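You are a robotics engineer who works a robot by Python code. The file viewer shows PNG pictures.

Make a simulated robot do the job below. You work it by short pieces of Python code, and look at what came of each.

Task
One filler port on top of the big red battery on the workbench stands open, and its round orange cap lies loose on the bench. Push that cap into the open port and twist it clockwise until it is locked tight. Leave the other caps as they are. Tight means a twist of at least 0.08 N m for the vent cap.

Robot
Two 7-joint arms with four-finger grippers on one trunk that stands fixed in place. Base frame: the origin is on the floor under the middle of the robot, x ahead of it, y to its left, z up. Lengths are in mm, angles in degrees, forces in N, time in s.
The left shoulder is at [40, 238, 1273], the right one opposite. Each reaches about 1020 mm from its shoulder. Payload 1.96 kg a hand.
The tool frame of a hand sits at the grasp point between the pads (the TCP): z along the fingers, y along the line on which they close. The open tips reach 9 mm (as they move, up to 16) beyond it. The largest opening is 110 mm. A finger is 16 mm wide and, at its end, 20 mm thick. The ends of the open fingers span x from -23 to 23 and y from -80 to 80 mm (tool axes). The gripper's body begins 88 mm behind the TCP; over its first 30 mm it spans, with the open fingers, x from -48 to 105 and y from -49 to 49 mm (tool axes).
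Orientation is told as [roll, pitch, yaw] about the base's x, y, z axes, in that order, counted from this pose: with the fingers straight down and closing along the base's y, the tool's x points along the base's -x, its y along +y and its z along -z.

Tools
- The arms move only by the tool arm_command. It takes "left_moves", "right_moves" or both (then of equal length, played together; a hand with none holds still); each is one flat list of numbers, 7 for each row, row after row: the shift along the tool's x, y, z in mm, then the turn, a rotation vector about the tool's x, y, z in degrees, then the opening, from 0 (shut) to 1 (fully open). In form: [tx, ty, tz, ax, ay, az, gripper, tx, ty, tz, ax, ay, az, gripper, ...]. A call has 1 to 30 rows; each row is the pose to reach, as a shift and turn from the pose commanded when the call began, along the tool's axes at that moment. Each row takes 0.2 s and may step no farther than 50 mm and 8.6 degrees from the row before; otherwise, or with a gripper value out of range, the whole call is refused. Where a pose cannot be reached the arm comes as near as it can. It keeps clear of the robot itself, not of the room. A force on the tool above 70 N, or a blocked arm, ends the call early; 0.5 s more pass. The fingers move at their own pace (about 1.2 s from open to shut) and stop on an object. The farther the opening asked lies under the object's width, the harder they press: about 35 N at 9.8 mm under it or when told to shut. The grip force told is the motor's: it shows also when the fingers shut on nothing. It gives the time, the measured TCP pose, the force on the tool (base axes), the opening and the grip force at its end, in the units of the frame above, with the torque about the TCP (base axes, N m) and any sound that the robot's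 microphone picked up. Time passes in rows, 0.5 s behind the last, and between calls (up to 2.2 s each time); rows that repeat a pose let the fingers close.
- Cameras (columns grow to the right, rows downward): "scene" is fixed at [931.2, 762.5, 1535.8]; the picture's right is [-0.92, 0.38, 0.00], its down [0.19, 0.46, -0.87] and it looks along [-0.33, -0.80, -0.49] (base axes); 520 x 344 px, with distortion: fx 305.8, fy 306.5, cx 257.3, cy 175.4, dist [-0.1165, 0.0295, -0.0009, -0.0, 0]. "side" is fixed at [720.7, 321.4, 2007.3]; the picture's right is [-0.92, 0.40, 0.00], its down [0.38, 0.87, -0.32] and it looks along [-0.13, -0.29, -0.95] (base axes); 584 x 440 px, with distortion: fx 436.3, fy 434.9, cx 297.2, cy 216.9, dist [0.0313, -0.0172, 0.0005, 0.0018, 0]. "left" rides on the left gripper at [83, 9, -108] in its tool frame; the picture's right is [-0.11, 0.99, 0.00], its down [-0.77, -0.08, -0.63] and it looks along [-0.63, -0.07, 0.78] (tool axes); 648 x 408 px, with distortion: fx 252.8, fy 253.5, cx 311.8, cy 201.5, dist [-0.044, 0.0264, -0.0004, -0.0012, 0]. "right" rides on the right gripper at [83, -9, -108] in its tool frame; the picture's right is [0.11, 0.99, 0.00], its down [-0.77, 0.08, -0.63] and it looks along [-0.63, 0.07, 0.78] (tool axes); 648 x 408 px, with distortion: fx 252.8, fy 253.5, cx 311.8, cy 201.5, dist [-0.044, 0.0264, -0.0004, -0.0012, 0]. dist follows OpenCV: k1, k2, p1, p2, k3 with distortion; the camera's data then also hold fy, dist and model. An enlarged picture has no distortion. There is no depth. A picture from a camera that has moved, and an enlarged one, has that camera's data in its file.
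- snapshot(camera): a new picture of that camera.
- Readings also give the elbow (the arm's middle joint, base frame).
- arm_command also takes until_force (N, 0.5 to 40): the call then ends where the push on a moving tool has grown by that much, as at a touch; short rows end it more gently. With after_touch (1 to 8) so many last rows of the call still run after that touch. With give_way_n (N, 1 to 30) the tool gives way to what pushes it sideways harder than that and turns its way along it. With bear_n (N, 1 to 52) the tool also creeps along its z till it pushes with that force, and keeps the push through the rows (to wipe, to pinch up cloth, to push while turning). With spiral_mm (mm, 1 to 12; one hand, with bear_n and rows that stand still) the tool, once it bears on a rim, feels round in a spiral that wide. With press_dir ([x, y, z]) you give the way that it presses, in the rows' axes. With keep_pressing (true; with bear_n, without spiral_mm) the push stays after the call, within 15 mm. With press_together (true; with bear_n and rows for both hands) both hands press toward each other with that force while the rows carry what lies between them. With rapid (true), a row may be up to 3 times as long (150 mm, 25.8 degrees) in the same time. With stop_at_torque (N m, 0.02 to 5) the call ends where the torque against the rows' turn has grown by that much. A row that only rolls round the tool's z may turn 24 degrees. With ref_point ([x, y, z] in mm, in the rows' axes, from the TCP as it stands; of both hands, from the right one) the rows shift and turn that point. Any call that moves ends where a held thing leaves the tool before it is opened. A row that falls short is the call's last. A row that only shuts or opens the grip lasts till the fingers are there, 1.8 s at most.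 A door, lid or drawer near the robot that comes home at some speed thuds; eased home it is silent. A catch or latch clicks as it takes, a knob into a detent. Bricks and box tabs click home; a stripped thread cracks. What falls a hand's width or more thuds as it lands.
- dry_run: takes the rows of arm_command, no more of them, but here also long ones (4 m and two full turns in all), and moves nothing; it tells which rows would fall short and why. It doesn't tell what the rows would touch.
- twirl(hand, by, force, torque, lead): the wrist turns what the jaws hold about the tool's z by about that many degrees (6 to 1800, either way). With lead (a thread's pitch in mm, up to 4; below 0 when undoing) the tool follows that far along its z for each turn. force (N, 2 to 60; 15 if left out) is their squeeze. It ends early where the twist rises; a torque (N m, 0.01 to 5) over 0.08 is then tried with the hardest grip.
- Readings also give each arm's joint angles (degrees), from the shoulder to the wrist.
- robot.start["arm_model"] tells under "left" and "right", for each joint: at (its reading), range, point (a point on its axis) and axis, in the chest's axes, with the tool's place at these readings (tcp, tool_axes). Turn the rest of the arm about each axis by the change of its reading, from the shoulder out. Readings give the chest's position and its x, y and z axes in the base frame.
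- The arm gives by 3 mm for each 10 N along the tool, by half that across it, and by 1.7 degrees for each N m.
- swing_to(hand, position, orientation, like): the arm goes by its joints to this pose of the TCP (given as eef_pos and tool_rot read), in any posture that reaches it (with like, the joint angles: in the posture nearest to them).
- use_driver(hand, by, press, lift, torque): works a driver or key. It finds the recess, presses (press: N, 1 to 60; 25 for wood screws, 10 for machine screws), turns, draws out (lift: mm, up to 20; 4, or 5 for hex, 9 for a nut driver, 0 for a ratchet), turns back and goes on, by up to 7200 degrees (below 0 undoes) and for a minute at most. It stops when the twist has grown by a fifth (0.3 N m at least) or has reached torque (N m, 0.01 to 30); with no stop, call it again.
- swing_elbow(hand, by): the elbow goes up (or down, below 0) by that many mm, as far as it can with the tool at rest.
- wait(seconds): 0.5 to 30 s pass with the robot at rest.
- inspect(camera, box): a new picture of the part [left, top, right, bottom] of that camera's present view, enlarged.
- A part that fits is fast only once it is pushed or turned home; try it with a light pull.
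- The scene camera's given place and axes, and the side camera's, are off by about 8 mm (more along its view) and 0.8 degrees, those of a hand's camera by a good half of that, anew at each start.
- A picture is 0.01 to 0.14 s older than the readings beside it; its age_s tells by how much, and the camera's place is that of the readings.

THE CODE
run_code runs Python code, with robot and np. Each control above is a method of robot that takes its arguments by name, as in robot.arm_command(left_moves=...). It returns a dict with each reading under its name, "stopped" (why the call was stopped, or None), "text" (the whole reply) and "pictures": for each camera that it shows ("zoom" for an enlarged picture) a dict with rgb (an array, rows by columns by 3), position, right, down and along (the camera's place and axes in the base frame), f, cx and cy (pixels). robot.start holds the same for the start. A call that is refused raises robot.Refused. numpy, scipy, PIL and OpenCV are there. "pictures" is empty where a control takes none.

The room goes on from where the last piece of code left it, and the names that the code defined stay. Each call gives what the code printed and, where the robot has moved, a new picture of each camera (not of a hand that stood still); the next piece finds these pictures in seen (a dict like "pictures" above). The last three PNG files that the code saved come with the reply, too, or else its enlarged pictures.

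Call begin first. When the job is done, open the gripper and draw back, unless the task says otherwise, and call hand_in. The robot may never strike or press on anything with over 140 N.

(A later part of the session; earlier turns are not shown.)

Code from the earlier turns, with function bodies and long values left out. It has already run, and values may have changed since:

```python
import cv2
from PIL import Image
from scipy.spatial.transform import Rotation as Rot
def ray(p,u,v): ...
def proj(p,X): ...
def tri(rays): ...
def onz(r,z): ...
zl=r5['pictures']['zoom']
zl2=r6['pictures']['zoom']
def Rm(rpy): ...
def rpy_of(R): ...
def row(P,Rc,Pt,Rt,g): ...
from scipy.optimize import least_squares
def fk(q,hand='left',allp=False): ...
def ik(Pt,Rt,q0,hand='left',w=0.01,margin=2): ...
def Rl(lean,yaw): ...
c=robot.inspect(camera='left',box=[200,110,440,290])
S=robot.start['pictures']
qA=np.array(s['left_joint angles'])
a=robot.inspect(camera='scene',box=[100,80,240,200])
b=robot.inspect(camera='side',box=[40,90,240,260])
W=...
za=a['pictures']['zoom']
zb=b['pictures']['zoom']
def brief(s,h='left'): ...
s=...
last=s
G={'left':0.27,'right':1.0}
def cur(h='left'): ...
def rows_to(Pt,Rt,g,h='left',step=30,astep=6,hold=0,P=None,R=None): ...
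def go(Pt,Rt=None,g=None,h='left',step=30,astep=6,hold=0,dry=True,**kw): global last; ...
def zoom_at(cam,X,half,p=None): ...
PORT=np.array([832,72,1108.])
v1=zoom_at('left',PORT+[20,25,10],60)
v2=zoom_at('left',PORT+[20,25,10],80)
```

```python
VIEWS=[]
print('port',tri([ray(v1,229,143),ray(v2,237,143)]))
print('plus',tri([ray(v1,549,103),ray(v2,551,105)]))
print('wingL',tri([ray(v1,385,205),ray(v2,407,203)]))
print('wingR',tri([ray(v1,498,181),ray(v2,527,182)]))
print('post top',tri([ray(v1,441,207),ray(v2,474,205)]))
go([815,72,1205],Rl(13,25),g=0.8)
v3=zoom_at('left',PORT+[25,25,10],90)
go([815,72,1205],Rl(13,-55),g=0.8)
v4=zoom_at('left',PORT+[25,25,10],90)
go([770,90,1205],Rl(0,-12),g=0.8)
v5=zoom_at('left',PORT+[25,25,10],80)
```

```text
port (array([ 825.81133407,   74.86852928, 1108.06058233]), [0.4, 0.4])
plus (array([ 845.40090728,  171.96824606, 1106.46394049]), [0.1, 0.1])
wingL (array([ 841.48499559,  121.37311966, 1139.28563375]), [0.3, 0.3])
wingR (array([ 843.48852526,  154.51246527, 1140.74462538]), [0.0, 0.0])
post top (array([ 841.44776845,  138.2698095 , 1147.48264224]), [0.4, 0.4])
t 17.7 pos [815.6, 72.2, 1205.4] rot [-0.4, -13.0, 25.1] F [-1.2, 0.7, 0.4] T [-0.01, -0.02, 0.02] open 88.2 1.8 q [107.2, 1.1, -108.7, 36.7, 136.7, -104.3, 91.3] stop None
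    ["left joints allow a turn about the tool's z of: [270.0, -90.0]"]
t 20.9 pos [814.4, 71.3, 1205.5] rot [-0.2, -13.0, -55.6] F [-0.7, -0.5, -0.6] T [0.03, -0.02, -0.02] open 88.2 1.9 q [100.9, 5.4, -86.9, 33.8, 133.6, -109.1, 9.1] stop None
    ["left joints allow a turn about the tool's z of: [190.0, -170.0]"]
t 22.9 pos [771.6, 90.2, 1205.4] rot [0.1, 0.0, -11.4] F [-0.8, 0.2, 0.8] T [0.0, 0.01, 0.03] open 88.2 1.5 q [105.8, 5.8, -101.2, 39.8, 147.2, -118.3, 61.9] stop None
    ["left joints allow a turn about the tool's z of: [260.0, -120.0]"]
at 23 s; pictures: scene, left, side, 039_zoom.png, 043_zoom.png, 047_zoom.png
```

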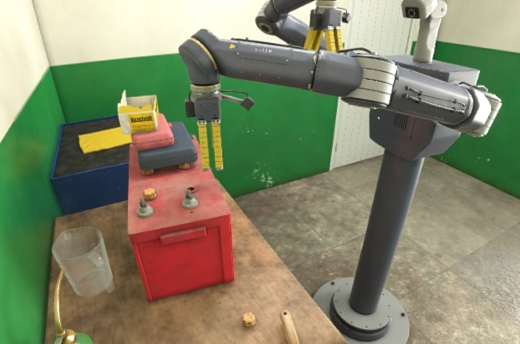

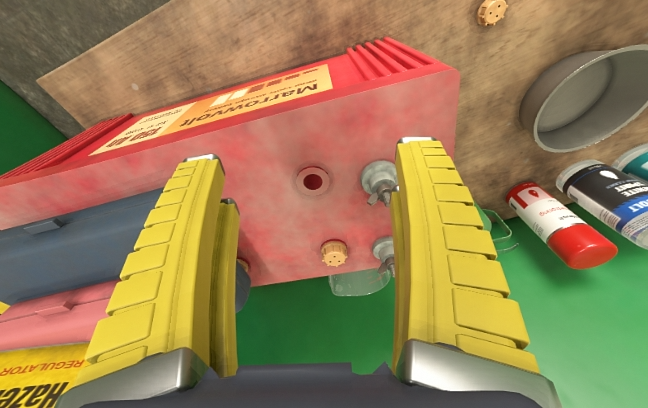

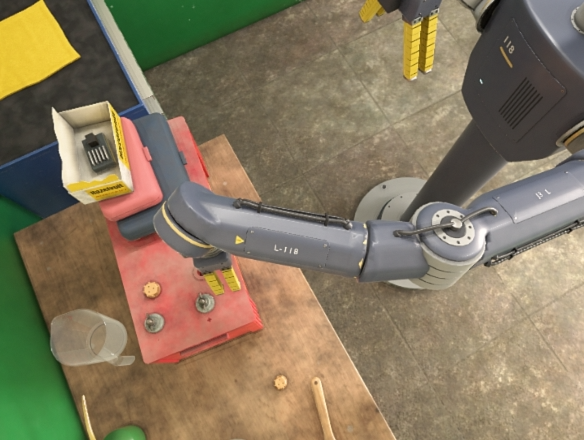

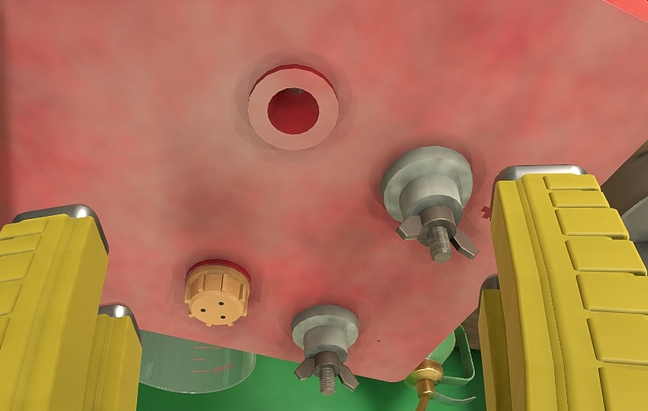

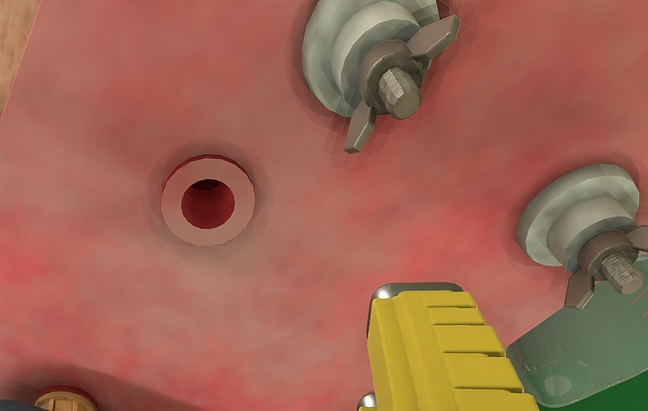

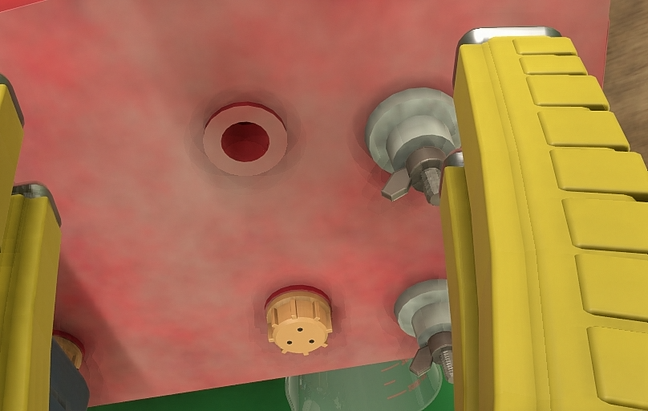

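```python
OBS={'port':[(v1,229,143),(v2,237,143),(v3,293,111),(v4,208,204),(v5,245,141),(zl2,229,126)],
'post':[(v1,441,207),(v2,474,205),(v3,441,257),(v4,405,105),(zl2,392,241)],
'cap2':[(v1,342,394),(v2,296,371),(v3,214,307),(v5,300,337),(zl2,233,303)],
'wingL':[(v1,385,205),(v2,407,203),(v3,402,236),(v4,352,150),(v5,387,196)],
'postm':[(v3,327,389),(v4,632,285),(zl2,385,379)],
'plus':[(v1,549,103),(v2,551,105),(zl2,480,150)]}
def corr(p,c):
    B=np.array([p['right'],p['down'],p['along']]).T
    B2=B@Rot.from_rotvec(c[3:6],degrees=True).as_matrix()
    q=dict(p); q['position']=np.array(p['position'])+B@c[:3]; q['right'],q['down'],q['along']=B2.T
    return q
def ba(OBS):
    names=list(OBS); x0=np.r_[np.zeros(6),np.concatenate([tri([ray(*o) for o in OBS[n]])[0] for n in names])]
    def f(x):
        r=list(x[:3]/3)+list(x[3:6]/0.4)
        for i,n in enumerate(names):
            X=x[6+3*i:9+3*i]
            for p,u,v in OBS[n]:
                pc=corr(p,x[:6]); dist=np.linalg.norm(X-pc['position'])
                r+=list((proj(pc,X)[0]-[u,v])/p['f']*dist/(0.3+dist/1000))
        return np.array(r)
    so=least_squares(f,x0); C=np.linalg.inv(so.jac.T@so.jac); sd=np.sqrt(np.diag(C))
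    print('cam',np.round(so.x[:6],2),np.round(sd[:6],2),'rms',np.sqrt(np.mean(so.fun[6:]**2)))
    out={}
    for i,n in enumerate(names):
        out[n]=so.x[6+3*i:9+3*i]; print(n,np.round(out[n],1),np.round(sd[6+3*i:9+3*i],1))
    return so.x[:6],out
CC,PT=ba(OBS)
z=PT['port'][2]
for p,pts in [(v2,[(208,143),(266,143),(187,139),(288,139)]),(v3,[(267,111),(319,111),(248,108),(339,108)])]:
    Q=[onz(ray(corr(p,CC),*a),z) for a in pts]; print('hole d',np.linalg.norm(Q[0]-Q[1]),'rim d',np.linalg.norm(Q[2]-Q[3]))
```

```text
cam [-0.37  2.13 -0.87  0.27  0.44 -0.26] [0.71 1.71 1.13 0.06 0.13 0.16] rms 0.9435896607693287
port [ 827.3   75.  1106.5] [0.5 0.4 2.5]
post [ 842.4  138.9 1146.9] [0.5 0.4 2.3]
cap2 [ 933.3   69.9 1120.9] [1.4 0.5 2.6]
wingL [ 841.6  122.5 1140.9] [0.5 0.4 2.4]
postm [ 950.1  134.3 1145. ] [1.5 0.5 2.5]
plus [ 845.6  173.4 1106.7] [1.  0.6 2.4]
hole d 19.09096876036823 rim d 33.063773857595855
hole d 19.146006712568127 rim d 33.352372164920084
at 23 s; pictures: none, as the robot has not moved
```

```python
pl=corr(S['left'],CC); P0=np.array(robot.start['left_eef_pos']); Rs=Rm(robot.start['left_tool_rot'])
def toolray(p,u,v,P,R):
    o,d=ray(p,u,v); return R.T@(o-P),R.T@d
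def onx(r,x): o,d=r; return o+d*(x-o[0])/d[0]
for pts in ([(374,142),(392,155),(408,168),(424,182),(443,203),(468,232),(493,275),(518,330)],[(243,152),(228,167),(212,182),(197,197),(178,216),(153,245),(127,290),(97,340)]):
    print([tuple(np.round(onx(toolray(pl,u,v,P0,Rs),23)[1:]).tolist()) for u,v in pts])
zc_=corr(c['pictures']['zoom'],CC)
for nm,(u,v),x in [('nearL tip a',(231,103),23),('nearL tip b',(236,143),7),('nearR a',(356,87),23),('nearR b',(357,130),7),('farL a',(250,203),-7),('farL b',(254,236),-23),('farR a',(361,190),-7),('farR b',(362,228),-23)]:
    print(nm,np.round(onx(toolray(zc_,u,v,P0,Rs),x),1))
CAP=np.array([778,343,900.])
go([740,330,1205],Rl(5,0),g=0.7)
go([745,335,1030],Rl(5,0),g=0.7)
w1=zoom_at('left',CAP,40)
```

```text
[(36.0, 11.0), (42.0, -3.0), (45.0, -15.0), (48.0, -26.0), (51.0, -40.0), (52.0, -54.0), (52.0, -70.0), (49.0, -83.0)]
[(-33.0, 14.0), (-37.0, -1.0), (-42.0, -13.0), (-45.0, -24.0), (-48.0, -35.0), (-51.0, -50.0), (-50.0, -67.0), (-50.0, -81.0)]
nearL tip a [ 23.  -12.5   7. ]
nearL tip b [  7.  -15.   15.9]
nearR a [23.  15.8  9.2]
nearR b [ 7.  15.9 17.1]
farL a [ -7.  -13.1   8.6]
farL b [-23.  -15.   13.8]
farR a [-7.  15.9 10.3]
farR b [-23.   15.8  13.7]
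t 25.1 pos [740.1, 327.3, 1205.0] rot [-0.1, -4.7, -0.2] F [1.3, -0.8, 0.1] T [0.02, 0.02, 0.01] open 78.0 1.7 q [108.2, 34.6, -100.9, 63.7, 138.1, -112.5, 64.8] stop None
    ["left joints allow a turn about the tool's z of: [270.0, -130.0]"]
t 26.8 pos [744.1, 338.1, 1028.0] rot [0.0, -5.1, -0.2] F [0.6, 0.3, -0.2] T [0.0, 0.01, 0.0] open 78.0 1.8 q [93.8, 37.3, -100.6, 68.0, 122.0, -94.8, 58.8] stop None
    ["left joints allow a turn about the tool's z of: [240.0, -130.0]"]
at 27 s; pictures: scene, left, side, 054_zoom.png
```

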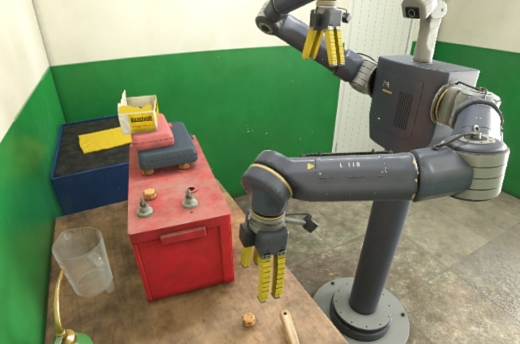

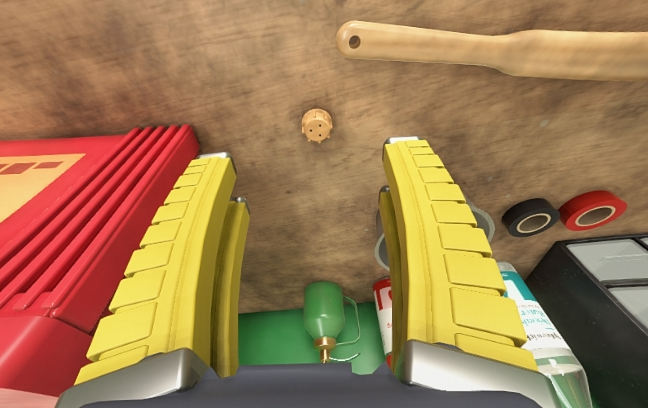

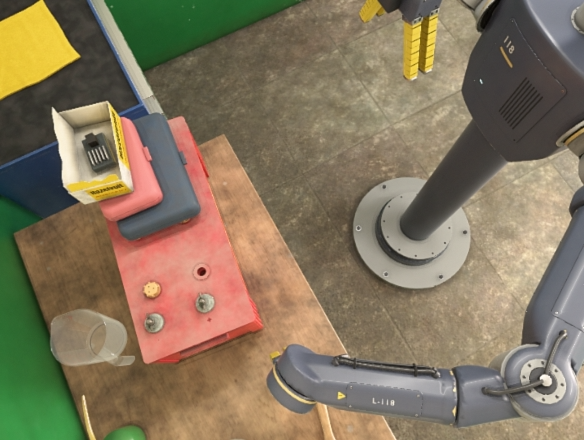

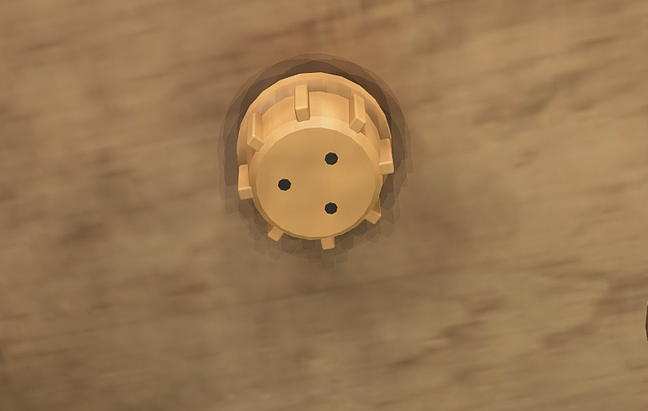

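```python
def RT(yaw,th,az):
    a=np.radians(az)
    return Rot.from_rotvec(np.array([np.sin(a),-np.cos(a),0])*th,degrees=True).as_matrix()@Rm([0,0,yaw])
TIP=13.0
def tcp_for(C,R): return np.array(C,float)-R[:,2]*TIP
go([700,350,985],Rl(25,0),g=0.7)
w2=zoom_at('left',CAP-[0,0,10],40)
go([770,355,975],Rl(5,-40),g=0.7)
w3=zoom_at('left',CAP-[0,0,10],50)
for nm,(u,v),x in [('a',(222,112),23),('b',(180,152),23),('c',(125,215),23),('d',(368,97),23),('e',(420,150),23),('f',(457,205),23)]:
    print(nm,np.round(onx(toolray(zc_,u,v,P0,Rs),x),1))
q=np.array(last['left_joint angles'])
for yaw,az in [(-55,25),(-62,18),(-92,-12),(-122,-42),(-130,-50)]:
    R=RT(yaw,8,az); Pt=tcp_for([827.3,75,1111],R)
    q,e1,e2=ik(Pt,R,q,w=0.02); print(yaw,np.round(q),round(e1,1))
```

```text
t 28.0 pos [700.0, 349.7, 985.7] rot [0.1, -25.1, 0.5] F [-0.7, 0.0, 0.5] T [0.01, -0.01, 0.02] open 78.0 2.2 q [88.4, 51.4, -99.8, 96.1, 88.4, -73.6, 72.7] stop None
    ["left joints allow a turn about the tool's z of: [240.0, -100.0]"]
t 30.0 pos [769.9, 354.6, 975.3] rot [0.0, -4.7, -40.3] F [-0.7, 0.1, 0.4] T [0.0, -0.01, 0.0] open 78.0 1.8 q [86.1, 33.9, -94.3, 54.8, 120.7, -93.7, 8.4] stop None
    ["left joints allow a turn about the tool's z of: [180.0, -180.0]"]
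a [ 23.  -14.1   3.2]
b [ 23.  -21.  -11.8]
c [ 23.  -27.5 -30.9]
d [23. 18.  4.]
e [ 23.   25.8 -18.4]
f [ 23.   29.1 -35.3]
-55 [  96.   -2.  -94.   25.  125. -108.    7.] 0.0
-62 [  96.   -1.  -93.   28.  124. -108.    1.] 0.0
-92 [  95.    2.  -88.   32.  122. -107.  -29.] 0.0
-122 [  94.    2.  -83.   28.  123. -109.  -61.] 0.0
-130 [  94.    1.  -82.   25.  123. -110.  -70.] 0.0
at 30 s; pictures: scene, left, side, 059_zoom.png, 063_zoom.png
```

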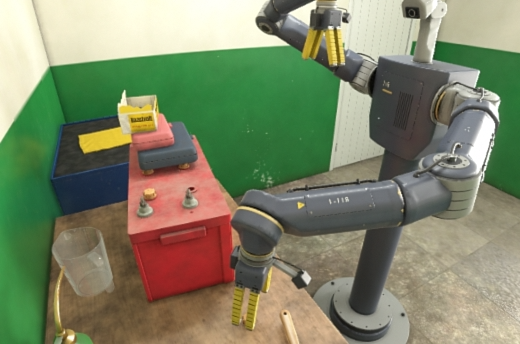

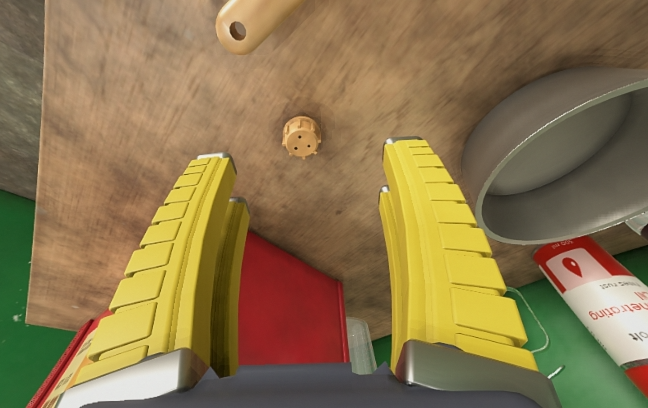

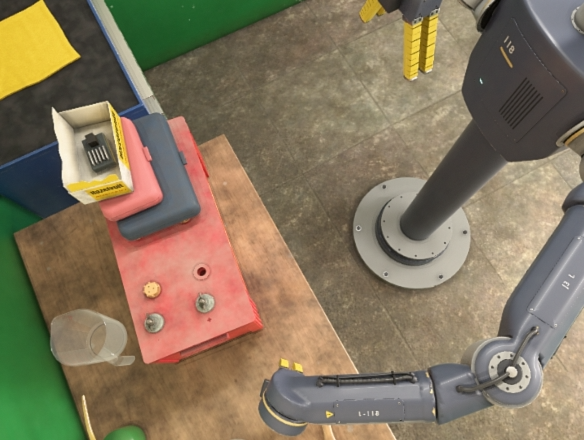

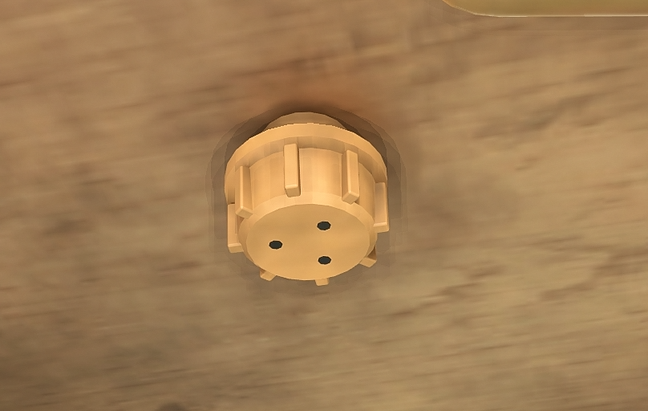

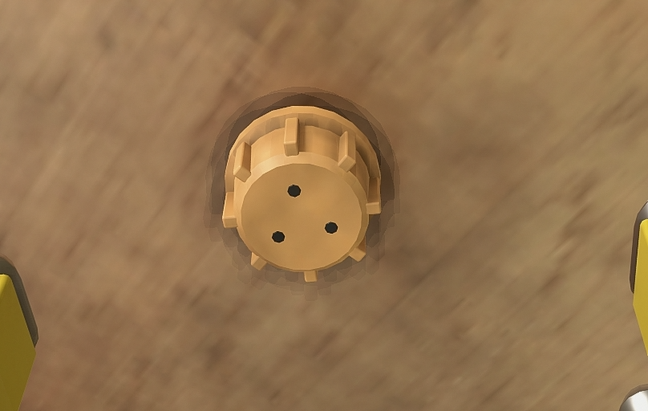

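```python
OBS['A']=[(w1,284,185),(w2,275.5,244),(w3,278.5,237),(zl,284,211.5)]
OBS['B']=[(w1,331,158.5),(w2,324,226),(w3,294,191),(zl,310.5,203)]
OBS['C']=[(w1,331,208),(w2,324.5,260),(w3,331.5,228),(zl,304,223.5)]
CC,PT=ba(OBS)
CT=(PT['A']+PT['B']+PT['C'])/3; print('cap top',CT)
def circ(C,r,n=60,ax=np.array([0,0,1.])):
    e1=np.cross(ax,[0,1.,0]);e1/=np.linalg.norm(e1);e2=np.cross(ax,e1)
    t=np.linspace(0,2*np.pi,n);return np.array(C)+r*(np.outer(np.cos(t),e1)+np.outer(np.sin(t),e2))
def overlay(p,curves,name,cc=None):
    im=p['rgb'].copy(); pc=corr(p,cc) if cc is not None else p
    for cv,col in curves:
        uv=proj(pc,cv); cv2.polylines(im,[np.round(uv*16).astype(np.int32)],False,col,1,cv2.LINE_AA,4)
    Image.fromarray(im).save(name)
for p,n in [(w2,'o1.png'),(w3,'o2.png')]:
    overlay(p,[(circ(CT,11.5),(0,0,255)),(circ(CT-[0,0,16],16),(0,255,0)),(circ(CT-[0,0,28],9),(255,0,0))],n,CC)
```

```text
cam [ 0.91  5.63 -2.25  0.3   0.17 -0.54] [0.44 1.12 0.87 0.05 0.07 0.1 ] rms 0.9075309896215522
port [ 827.3   74.8 1111.6] [0.5 0.4 1.7]
post [ 842.4  138.4 1151.3] [0.5 0.4 1.5]
cap2 [ 932.7   69.8 1125.7] [1.3 0.4 1.8]
wingL [ 841.4  122.1 1145.6] [0.5 0.4 1.6]
postm [ 948.4  133.7 1149.6] [1.3 0.5 1.7]
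plus [ 846.   172.6 1110.3] [1.  0.5 1.8]
A [772.9 335.6 905.7] [0.7 0.4 1.4]
B [768.3 345.2 906. ] [0.7 0.4 1.4]
C [778.8 344.3 905.9] [0.7 0.4 1.4]
cap top [773.29585991 341.68894003 905.84754514]
at 30 s; pictures: o1.png, o2.png
```

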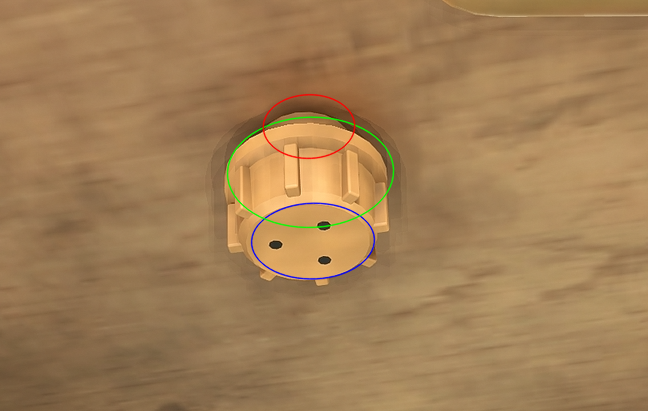

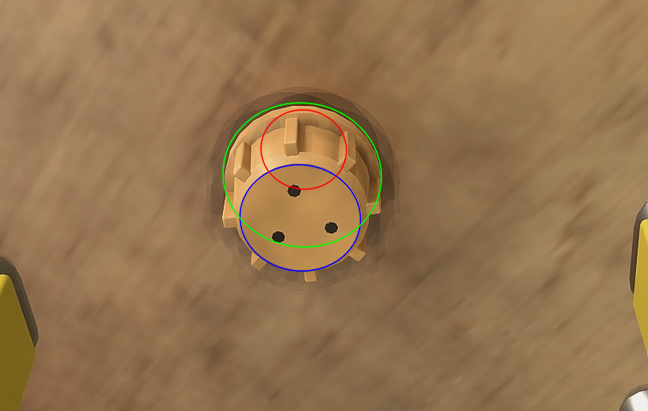

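```python
PORT=PT['port'].copy()
go([740,330,1215],Rl(0,0),g=0.26)
go([770,100,1215],Rl(0,25),g=0.26)
Rr=Rl(55,28)
camdir=Rr@np.array([-0.63,0.07,0.78]); print(camdir)
Pr=np.array([660,5,1195.])
d=robot.dry_run(right_moves=rows_to(Pr,Rr,1,'right')); print(d['text'])
qr=np.array(last['right_joint angles'])
sol=ik(Pr,Rr,qr,'right'); print(sol, np.round(fk(sol[0],'right',True)[2]))
print(np.round(fk(last['left_joint angles'],'left',True)[2]))
```

```text
t 32.2 pos [737.7, 330.3, 1216.4] rot [0.0, -0.4, -0.1] F [0.0, -0.4, -0.2] T [0.0, 0.03, 0.03] open 30.2 4.3 q [111.2, 31.2, -107.8, 57.3, 146.7, -115.3, 62.3] stop None
    ["left joints allow a turn about the tool's z of: [270.0, -120.0]"]
t 34.2 pos [772.4, 100.9, 1215.5] rot [0.3, 0.4, 25.3] F [-0.5, -0.1, -0.6] T [-0.02, 0.0, 0.0] open 30.2 3.6 q [106.0, 5.9, -100.4, 37.8, 148.1, -120.8, 98.3] stop None
    ["left joints allow a turn about the tool's z of: [290.0, -80.0]"]
[0.85034218 0.53141486 0.06867617]
every row is in reach
(array([  89.54601806,   28.47727346,  -81.01202396,  115.2083263 ,
       -158.7837126 ,   83.30167087, -139.70737649]), np.float64(0.001183286725085387), np.float64(0.0006445314897598801)) [[  40. -161. 1273.]
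 [  40. -238. 1273.]
 [ 156. -301. 1272.]
 [ 444. -420. 1275.]
 [ 483. -314. 1293.]
 [ 495.  -83. 1326.]
 [ 535.  -62. 1294.]]
[[  40.  162. 1273.]
 [  40.  239. 1273.]
 [ 167.  252. 1310.]
 [ 468.  252. 1390.]
 [ 576.  223. 1413.]
 [ 774.  101. 1443.]
 [ 773.  102. 1388.]]
at 34 s; pictures: scene, left, side
```

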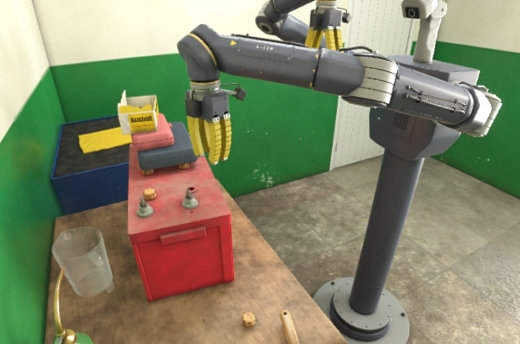

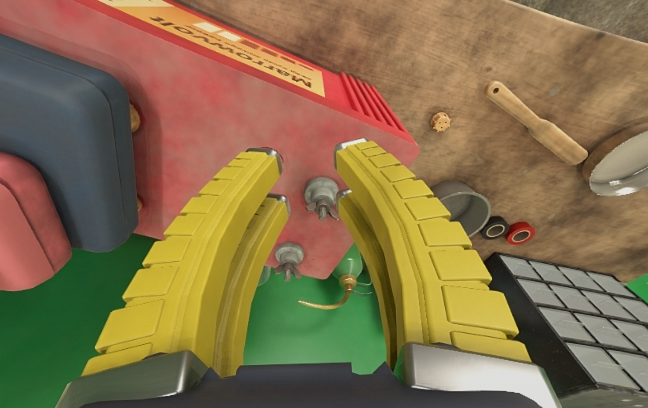

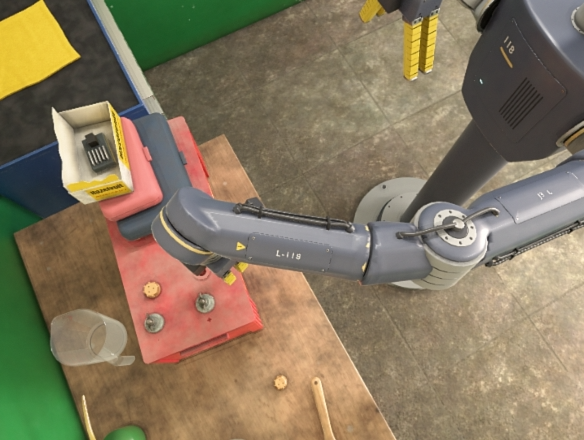

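```python
Rr=Rl(51,22)
go([650,25,1200],Rr,h='right',step=25,astep=5)
P,R=cur('left')
f1=zoom_at('right',P+[0,0,0],50)
pc=f1
def grid(p,P,R,x,name,cc=None):
    cur_=[]
    for y in range(-50,51,10): cur_.append((np.array([P+R@[x,y,-30],P+R@[x,y,20]]),(0,255,255) if y else (255,0,0)))
    for z in range(-30,21,10): cur_.append((np.array([P+R@[x,-50,z],P+R@[x,50,z]]),(0,255,255) if z else (255,0,0)))
    overlay(p,cur_,name,cc)
grid(f1,P,R,23,'o1.png'); Image.fromarray(f1['rgb']).save('o2.png')
```

```text
t 37.7 pos [650.4, 23.8, 1201.7] rot [0.0, -50.8, 21.5] F [0.0, 0.2, -0.5] T [-0.02, 0.02, 0.01] open 110.0 0.0 q [96.6, 23.5, -86.8, 113.6, -157.1, 90.3, -132.7] stop None
    ["right joints allow a turn about the tool's z of: [310.0, -110.0]"]
at 38 s; pictures: scene, right, side, o1.png, o2.png
```

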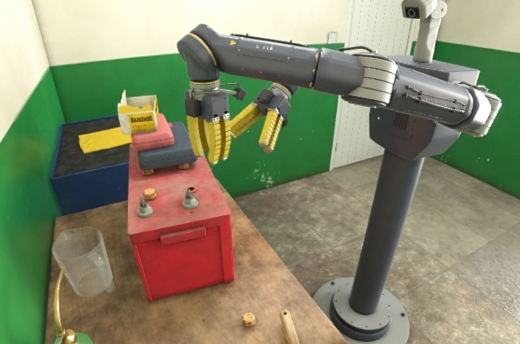

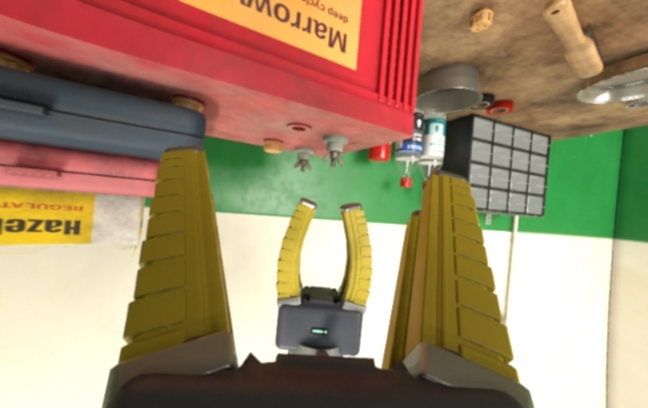

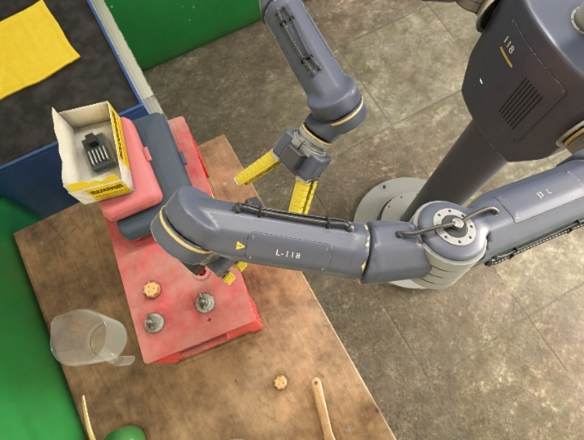

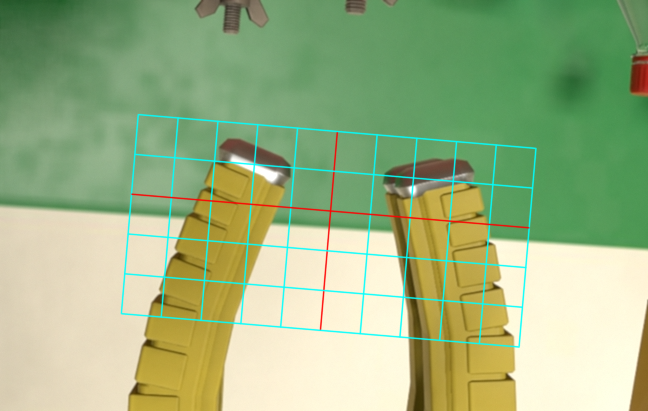

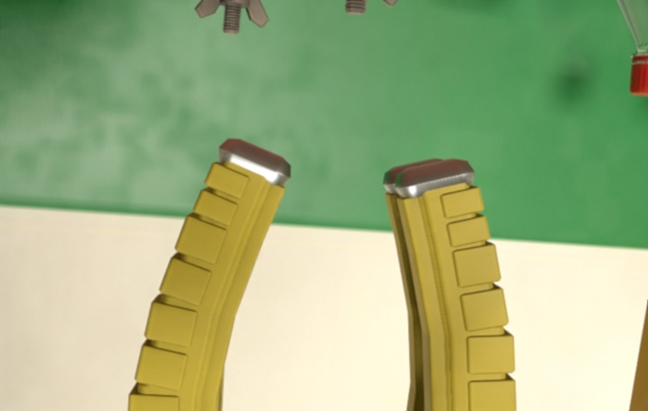

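```python
TIP=7.5
Cg=PORT+[0,0,9.5]
for th,da in [(4,0),(5,0),(6,0),(6,25),(6,-25),(7,30),(7,-30),(8,35),(8,-35)]:
    R=RT(-92+da,th,-12+da); Pt=tcp_for(Cg,R)
    rw=rows_to(Pt+[0,0,60],R,0.3,step=40,astep=8)+rows_to(Pt,R,0.3,step=1000,astep=1000)
    d=robot.dry_run(left_moves=rw)
    w=Pt-R[:,2]*227.8
    print(th,da,round(np.linalg.norm(w-[39.6,238.7,1273.4]),1),d['text'][:250])
```

```text
4 0 792.4 left hand would fall short: row 12, 13, 14, 15, 16 (row 12: the arm is stretched; short by 4.0 mm and 4.0 degrees; another posture of the arm reaches the last pose)
5 0 788.3 left hand would fall short: row 14, 15 (row 14: the arm is stretched; short by 5.0 mm and 4.0 degrees; another posture of the arm reaches the last pose)
6 0 784.2 every row is in reach
6 25 786.5 left hand would fall short: row 12 (row 12: the arm is stretched; short by 7.0 mm and 8.0 degrees; another posture of the arm reaches the last pose)
6 -25 786.6 left hand would fall short: row 18 (row 18: the arm is stretched; short by 5.0 mm and 8.0 degrees; another posture of the arm reaches the last pose)
7 30 784.0 every row is in reach
7 -30 784.1 every row is in reach
8 35 782.0 every row is in reach
8 -35 782.2 every row is in reach
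at 38 s; pictures: scene, side
```

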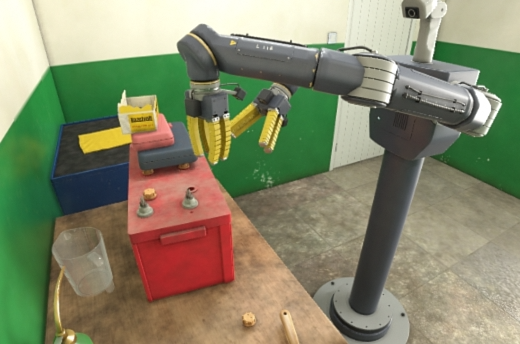

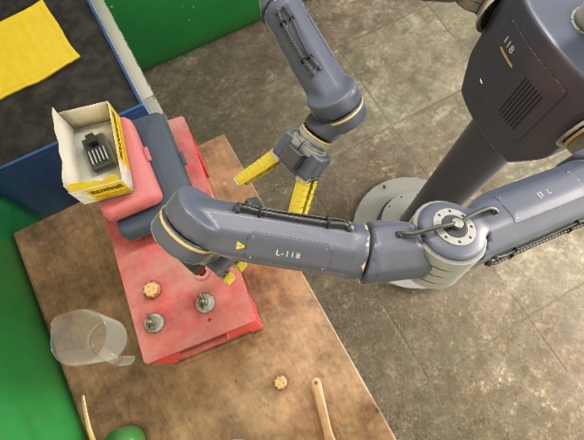

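```python
zc_=corr(c['pictures']['zoom'],CC)
for nm,(u,v),x in [('nearL tip a',(231,103),23),('nearL tip b',(236,143),7),('nearR a',(356,87),23),('nearR b',(357,130),7),('farL a',(250,203),-7),('farL b',(254,236),-23),('farR a',(361,190),-7),('farR b',(362,228),-23)]:
    print(nm,np.round(onx(toolray(zc_,u,v,P0,Rs),x),1))
Rg=Rl(7.5,0)
go([765,335,1215],Rg,g=0.45)
go([770,342,1000],Rg)
Pg=tcp_for(CT-[0,0,5],Rg); print(Pg)
go(Pg+[0,0,30],Rg,step=15,hold=2)
w4=zoom_at('left',CT,60)
```

```text
nearL tip a [ 23.  -11.4   0.1]
nearL tip b [  7.  -14.1   9.5]
nearR a [23.  16.   2.5]
nearR b [ 7.  16.1 10.9]
farL a [ -7.  -12.3   2.9]
farL b [-23.  -14.2   8.4]
farR a [-7.  16.1  4.8]
farR b [-23.   16.1   8.5]
t 39.8 pos [764.2, 333.0, 1213.6] rot [-0.4, -7.5, 0.0] F [-0.2, -0.4, -0.3] T [0.01, 0.04, -0.01] open 50.2 3.0 q [103.6, 33.0, -90.3, 58.0, 132.2, -116.9, 64.3] stop None
    ["left joints allow a turn about the tool's z of: [260.0, -130.0]"]
t 41.8 pos [768.6, 344.6, 1000.8] rot [0.3, -7.5, 0.0] F [-0.7, -0.3, 0.0] T [0.0, 0.0, 0.01] open 50.2 3.2 q [85.4, 35.7, -88.2, 62.6, 112.9, -97.2, 56.9] stop None
    ["left joints allow a turn about the tool's z of: [230.0, -120.0]"]
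[772.31691347 341.68894003 908.2833816 ]
t 43.2 pos [772.7, 341.3, 938.5] rot [0.3, -7.5, 0.0] F [0.43, 0.01, -0.29] T [0.01, -0.03, 0.01] open 50.2 3.6 q [80.8, 33.7, -89.2, 58.9, 108.7, -90.4, 52.9] stop None
    ["left joints allow a turn about the tool's z of: [220.0, -120.0]"]
at 43 s; pictures: scene, left, side, 093_zoom.png
```

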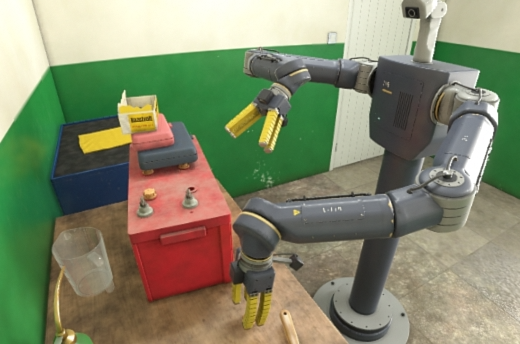

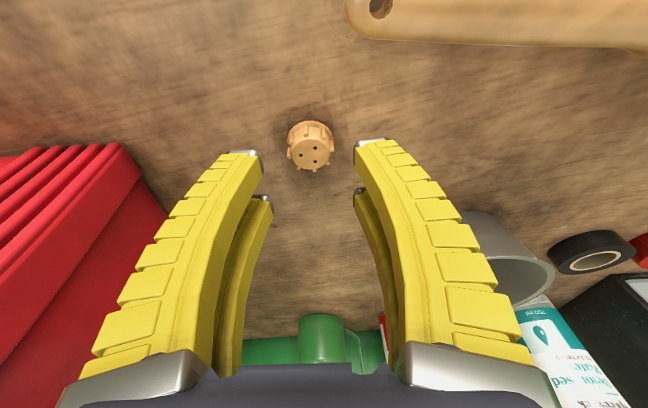

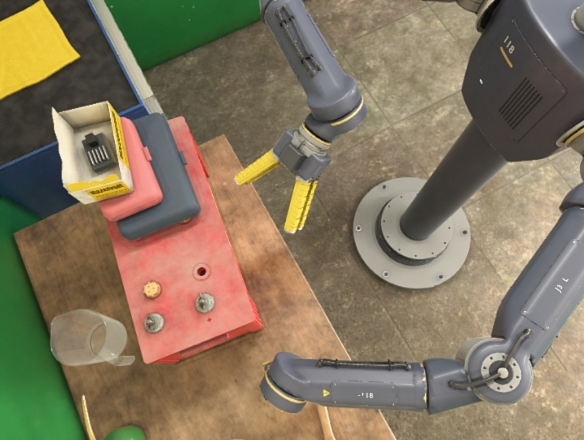

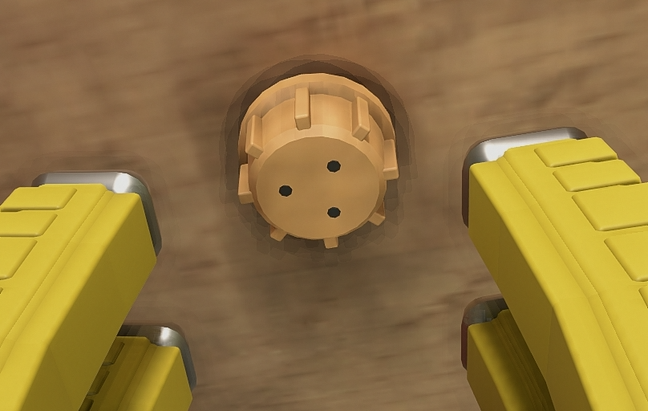

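```python
OBS['A'].append((w4,285.5,191));OBS['B'].append((w4,333.5,166));OBS['C'].append((w4,334,212.5))
pz=c['pictures']['zoom']
Pz=np.array([330.9,152.8,1379.1]);Rz_=Rm([0.1,0.2,5.8])
TIPS=[((15,-13.7,7.5),234,123),((15,13.7,7.5),356,108),((-15,-13.7,7.5),252,220),((-15,13.7,7.5),361,209)]
def ba(OBS):
    names=list(OBS); x0=np.r_[np.zeros(6),np.concatenate([tri([ray(*o) for o in OBS[n]])[0] for n in names])]
    def f(x):
        r=list(x[:3]/3)+list(x[3:6]/0.4)
        pc=corr(pz,x[:6])
        for X,u,v in TIPS: r+=list((proj(pc,Pz+Rz_@np.array(X))[0]-[u,v])/pz['f']*140/0.8)
        for i,n in enumerate(names):
            X=x[6+3*i:9+3*i]
            for p,u,v in OBS[n]:
                pc=corr(p,x[:6]); dist=np.linalg.norm(X-pc['position'])
                r+=list((proj(pc,X)[0]-[u,v])/p['f']*dist/(0.3+dist/600))
        return np.array(r)
    so=least_squares(f,x0); C=np.linalg.inv(so.jac.T@so.jac); sd=np.sqrt(np.diag(C))
    print('cam',np.round(so.x[:6],2),np.round(sd[:6],2),'rms',np.sqrt(np.mean(so.fun[6:]**2)),'tips',np.round(so.fun[6:14],1))
    out={}
    for i,n in enumerate(names):
        out[n]=so.x[6+3*i:9+3*i]; print(n,np.round(out[n],1),np.round(sd[6+3*i:9+3*i],1))
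    return so.x[:6],out
CC,PT=ba(OBS)
CT=(PT['A']+PT['B']+PT['C'])/3; print('cap top',CT); PORT=PT['port'].copy()
print(np.mean([onz(ray(corr(w4,CC),*OBS[n][-1][1:]),CT[2]) for n in 'ABC'],0))
```

```text
cam [ 0.3   4.89 -1.24  0.27  0.2  -0.44] [0.39 0.45 0.71 0.06 0.07 0.11] rms 0.7774492563932578 tips [-0.3 -0.6 -2.1  0.9  0.3 -0.5 -1.9  0.5]
port [ 827.2   74.4 1110.9] [0.6 0.4 1.2]
post [ 842.3  137.8 1150.6] [0.6 0.4 1. ]
cap2 [ 932.8   69.4 1124.8] [1.8 0.5 1.6]
wingL [ 841.4  121.6 1144.8] [0.7 0.4 1. ]
postm [ 948.1  133.1 1148.9] [1.7 0.6 1.3]
plus [ 846.4  172.2 1109.4] [1.3 0.6 1.8]
A [772.9 335.1 905.2] [0.8 0.4 1.1]
B [768.3 344.6 905.4] [0.7 0.4 1.1]
C [778.8 343.8 905.4] [0.8 0.4 1.1]
cap top [773.29146034 341.17610743 905.3262712 ]
[773.74413147 340.73039994 905.3262712 ]
at 43 s; pictures: none, as the robot has not moved
```

```python
Pg=tcp_for([773.6,340.2,905.3-5.3],Rg); print(Pg)
go(Pg+[0,0,8],Rg,g=0.38,step=6,hold=2,until_force=5)
go(Pg,Rg,g=0.38,step=3,hold=3,until_force=5)
w5=zoom_at('left',CT,60)
sc=zoom_at('scene',CT,25)
```

```text
[772.62105356 340.2        907.43583646]
t 44.7 pos [772.5, 341.0, 915.3] rot [-0.2, -7.3, 0.1] F [0.31, -0.45, 0.02] T [-0.01, 0.0, -0.01] open 43.3 3.8 q [78.8, 33.0, -88.7, 57.2, 107.5, -88.3, 51.1] stop None
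    ["left joints allow a turn about the tool's z of: [220.0, -120.0]"]
t 46.1 pos [773.5, 339.1, 906.8] rot [-0.3, -7.8, 0.1] F [-0.28, -0.25, -0.04] T [0.0, -0.04, -0.01] open 43.3 3.5 q [78.1, 32.9, -88.5, 57.1, 106.5, -87.0, 50.6] stop None
    ["left joints allow a turn about the tool's z of: [220.0, -120.0]"]
at 46 s; pictures: scene, left, side, 100_zoom.png, 102_zoom.png
```

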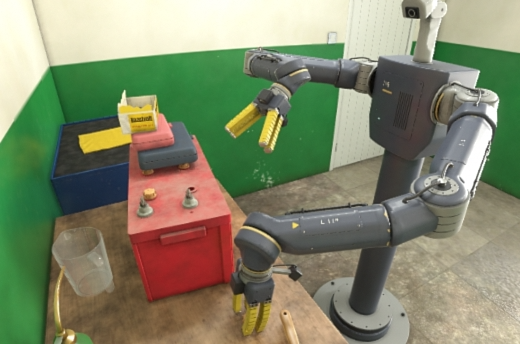

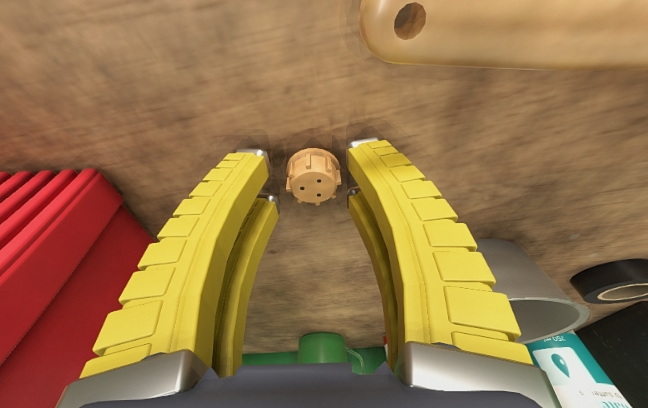

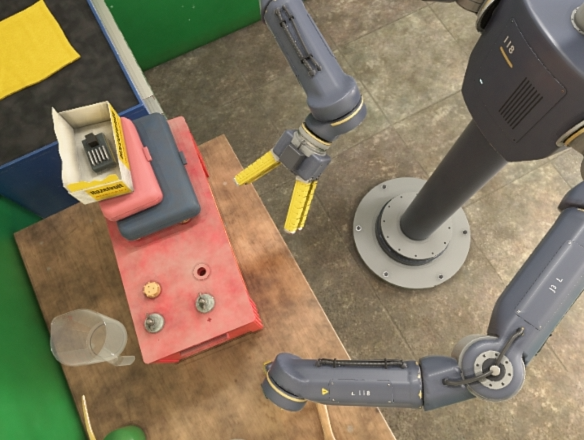

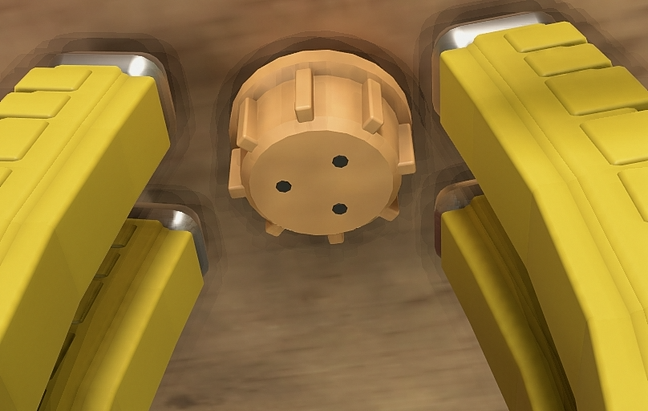

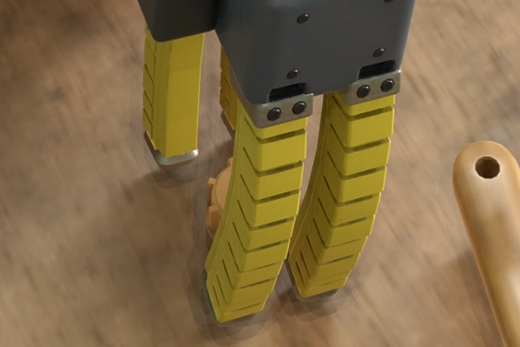

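```python
def holes(p,center,rad=70):
    g=cv2.cvtColor(p['rgb'],cv2.COLOR_RGB2GRAY)
    u,v=center
    m=np.zeros_like(g);cv2.circle(m,(int(u),int(v)),int(rad),1,-1)
    med=np.median(g[m>0])
    b=((g<med*0.55)&(m>0)).astype(np.uint8)
    n,lab,st,cen=cv2.connectedComponentsWithStats(b)
    ids=[i for i in np.argsort(-st[:,4]) if i>0 and 15<st[i,4]<600][:3]
    return cen[ids]
def shift(dw,h='left',n=1,hold=2,g=None,**kw):
    global last
    P,R=cur(h); d=R.T@np.array(dw,float)
    if g is None: g=G[h]
    G[h]=g
    rw=[]
    for i in list(range(1,n+1))+[n]*hold: rw+=list(d*i/n)+[0,0,0,g]
    last=robot.arm_command(**{h+'_moves':[float(x) for x in rw]},**kw); brief(last,h)
    ex=[l for l in last['text'].split('\n') if not l.startswith(('t:','left','right','chest'))]
    if ex: print('   ',ex)
    return last
hs=holes(w5,(320,185),55);print(hs)
print(np.mean([onz(ray(corr(w5,CC),*h),CT[2]) for h in hs],0))
shift([-0.7,2,0])
w6=zoom_at('left',CT,60)
hs=holes(w6,proj(corr(w6,CC),CT)[0],50);print(hs)
cw=np.mean([onz(ray(corr(w6,CC),*h),CT[2]) for h in hs],0);P,R=cur();print(cw,R.T@(cw-[0,0,5.5]-P))
```

```text
[[339.77083333 160.97916667]
 [312.21126761 236.23943662]
 [283.21212121 185.98484848]]
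[776.57638816 339.38837287 905.3262712 ]
t 46.8 pos [770.9, 341.5, 907.6] rot [-0.3, -7.8, 0.1] F [-0.33, -0.24, 0.06] T [0.01, -0.01, 0.01] open 43.3 3.1 q [78.0, 33.3, -88.5, 57.5, 106.5, -87.0, 50.8] stop None
[[330.09090909 155.04195804]
 [330.14754098 201.59836066]
 [275.47619048 179.67619048]]
[772.72822596 339.84581614 905.3262712 ] [-0.75343173 -1.61572601  7.95810052]
at 47 s; pictures: scene, side, 106_zoom.png
```

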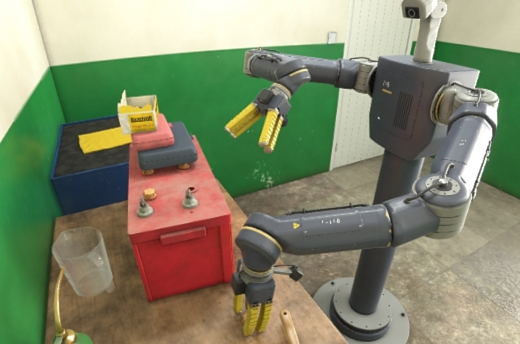

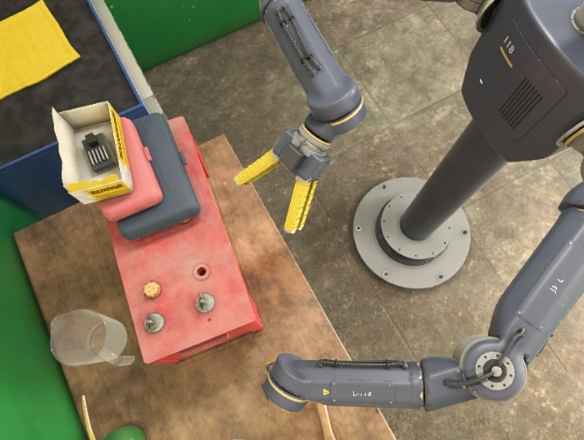

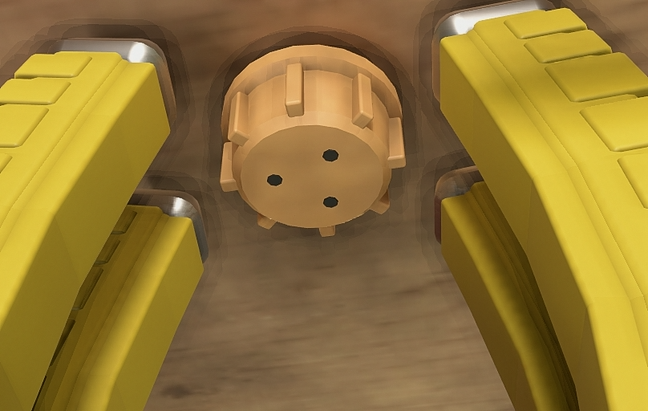

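```python
shift([0,0,0],g=0.28,hold=4)
shift([0,0,0],g=0.2,hold=4)
w7=zoom_at('left',CT,60)
print(holes(w7,proj(corr(w7,CC),CT)[0],50))
```

```text
t 48.4 pos [770.9, 341.6, 907.6] rot [-0.3, -7.8, 0.1] F [-0.11, 0.11, -0.07] T [0.01, 0.0, 0.02] open 32.1 4.2 q [78.0, 33.3, -88.5, 57.5, 106.5, -87.0, 50.8] stop None
t 50.0 pos [770.9, 341.6, 907.6] rot [-0.3, -7.8, 0.1] F [0.11, -0.05, 0.09] T [0.05, 0.01, -0.02] open 23.5 4.0 q [78.0, 33.3, -88.5, 57.5, 106.5, -87.0, 50.8] stop None
[[329.73049645 155.13475177]
 [329.89915966 201.88235294]
 [275.34313725 179.82352941]]
at 50 s; pictures: scene, left, side, 111_zoom.png
```

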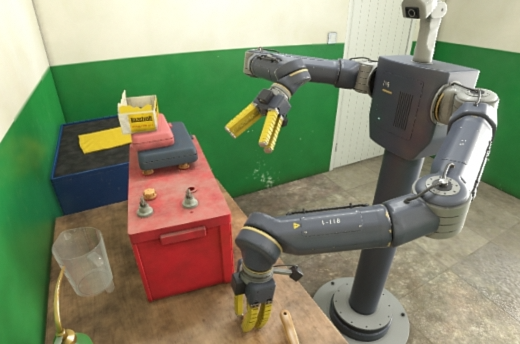

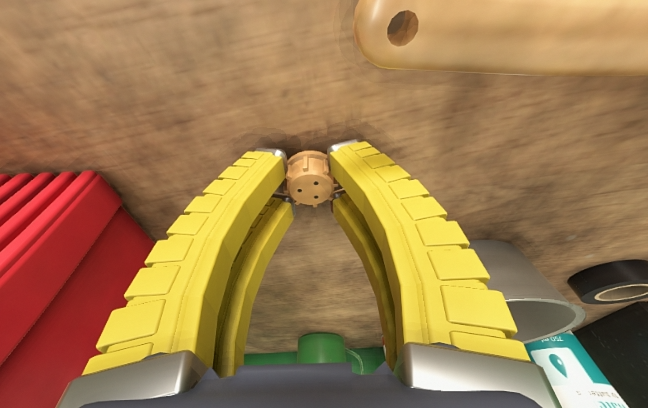

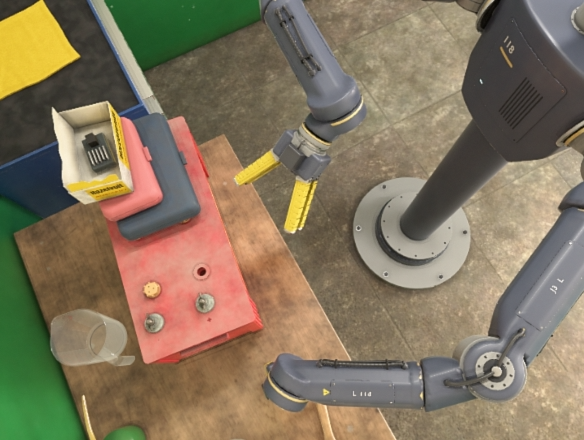

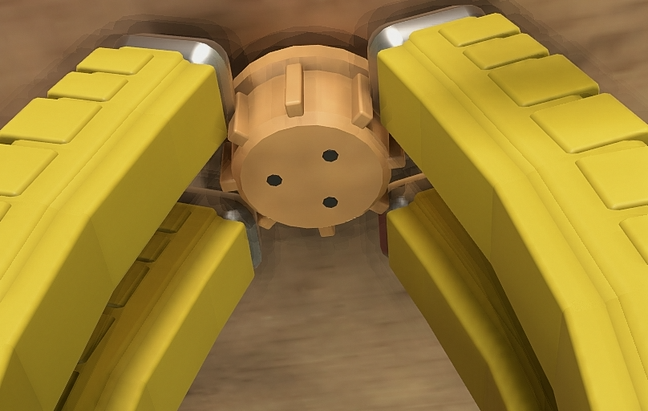

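```python
shift([0,0,0],g=0.14,hold=5)
w8=zoom_at('left',CT,60)
print(holes(w8,proj(corr(w8,CC),CT)[0],50))
```

```text
t 51.8 pos [770.9, 341.6, 907.6] rot [-0.3, -7.8, 0.1] F [-0.03, -0.02, -0.08] T [0.01, 0.01, 0.0] open 17.5 6.3 q [78.0, 33.3, -88.5, 57.5, 106.5, -87.0, 50.8] stop None
[[327.82014388 158.9352518 ]
 [327.65833333 205.16666667]
 [274.2625     183.1875    ]]
at 52 s; pictures: scene, left, side, 115_zoom.png
```

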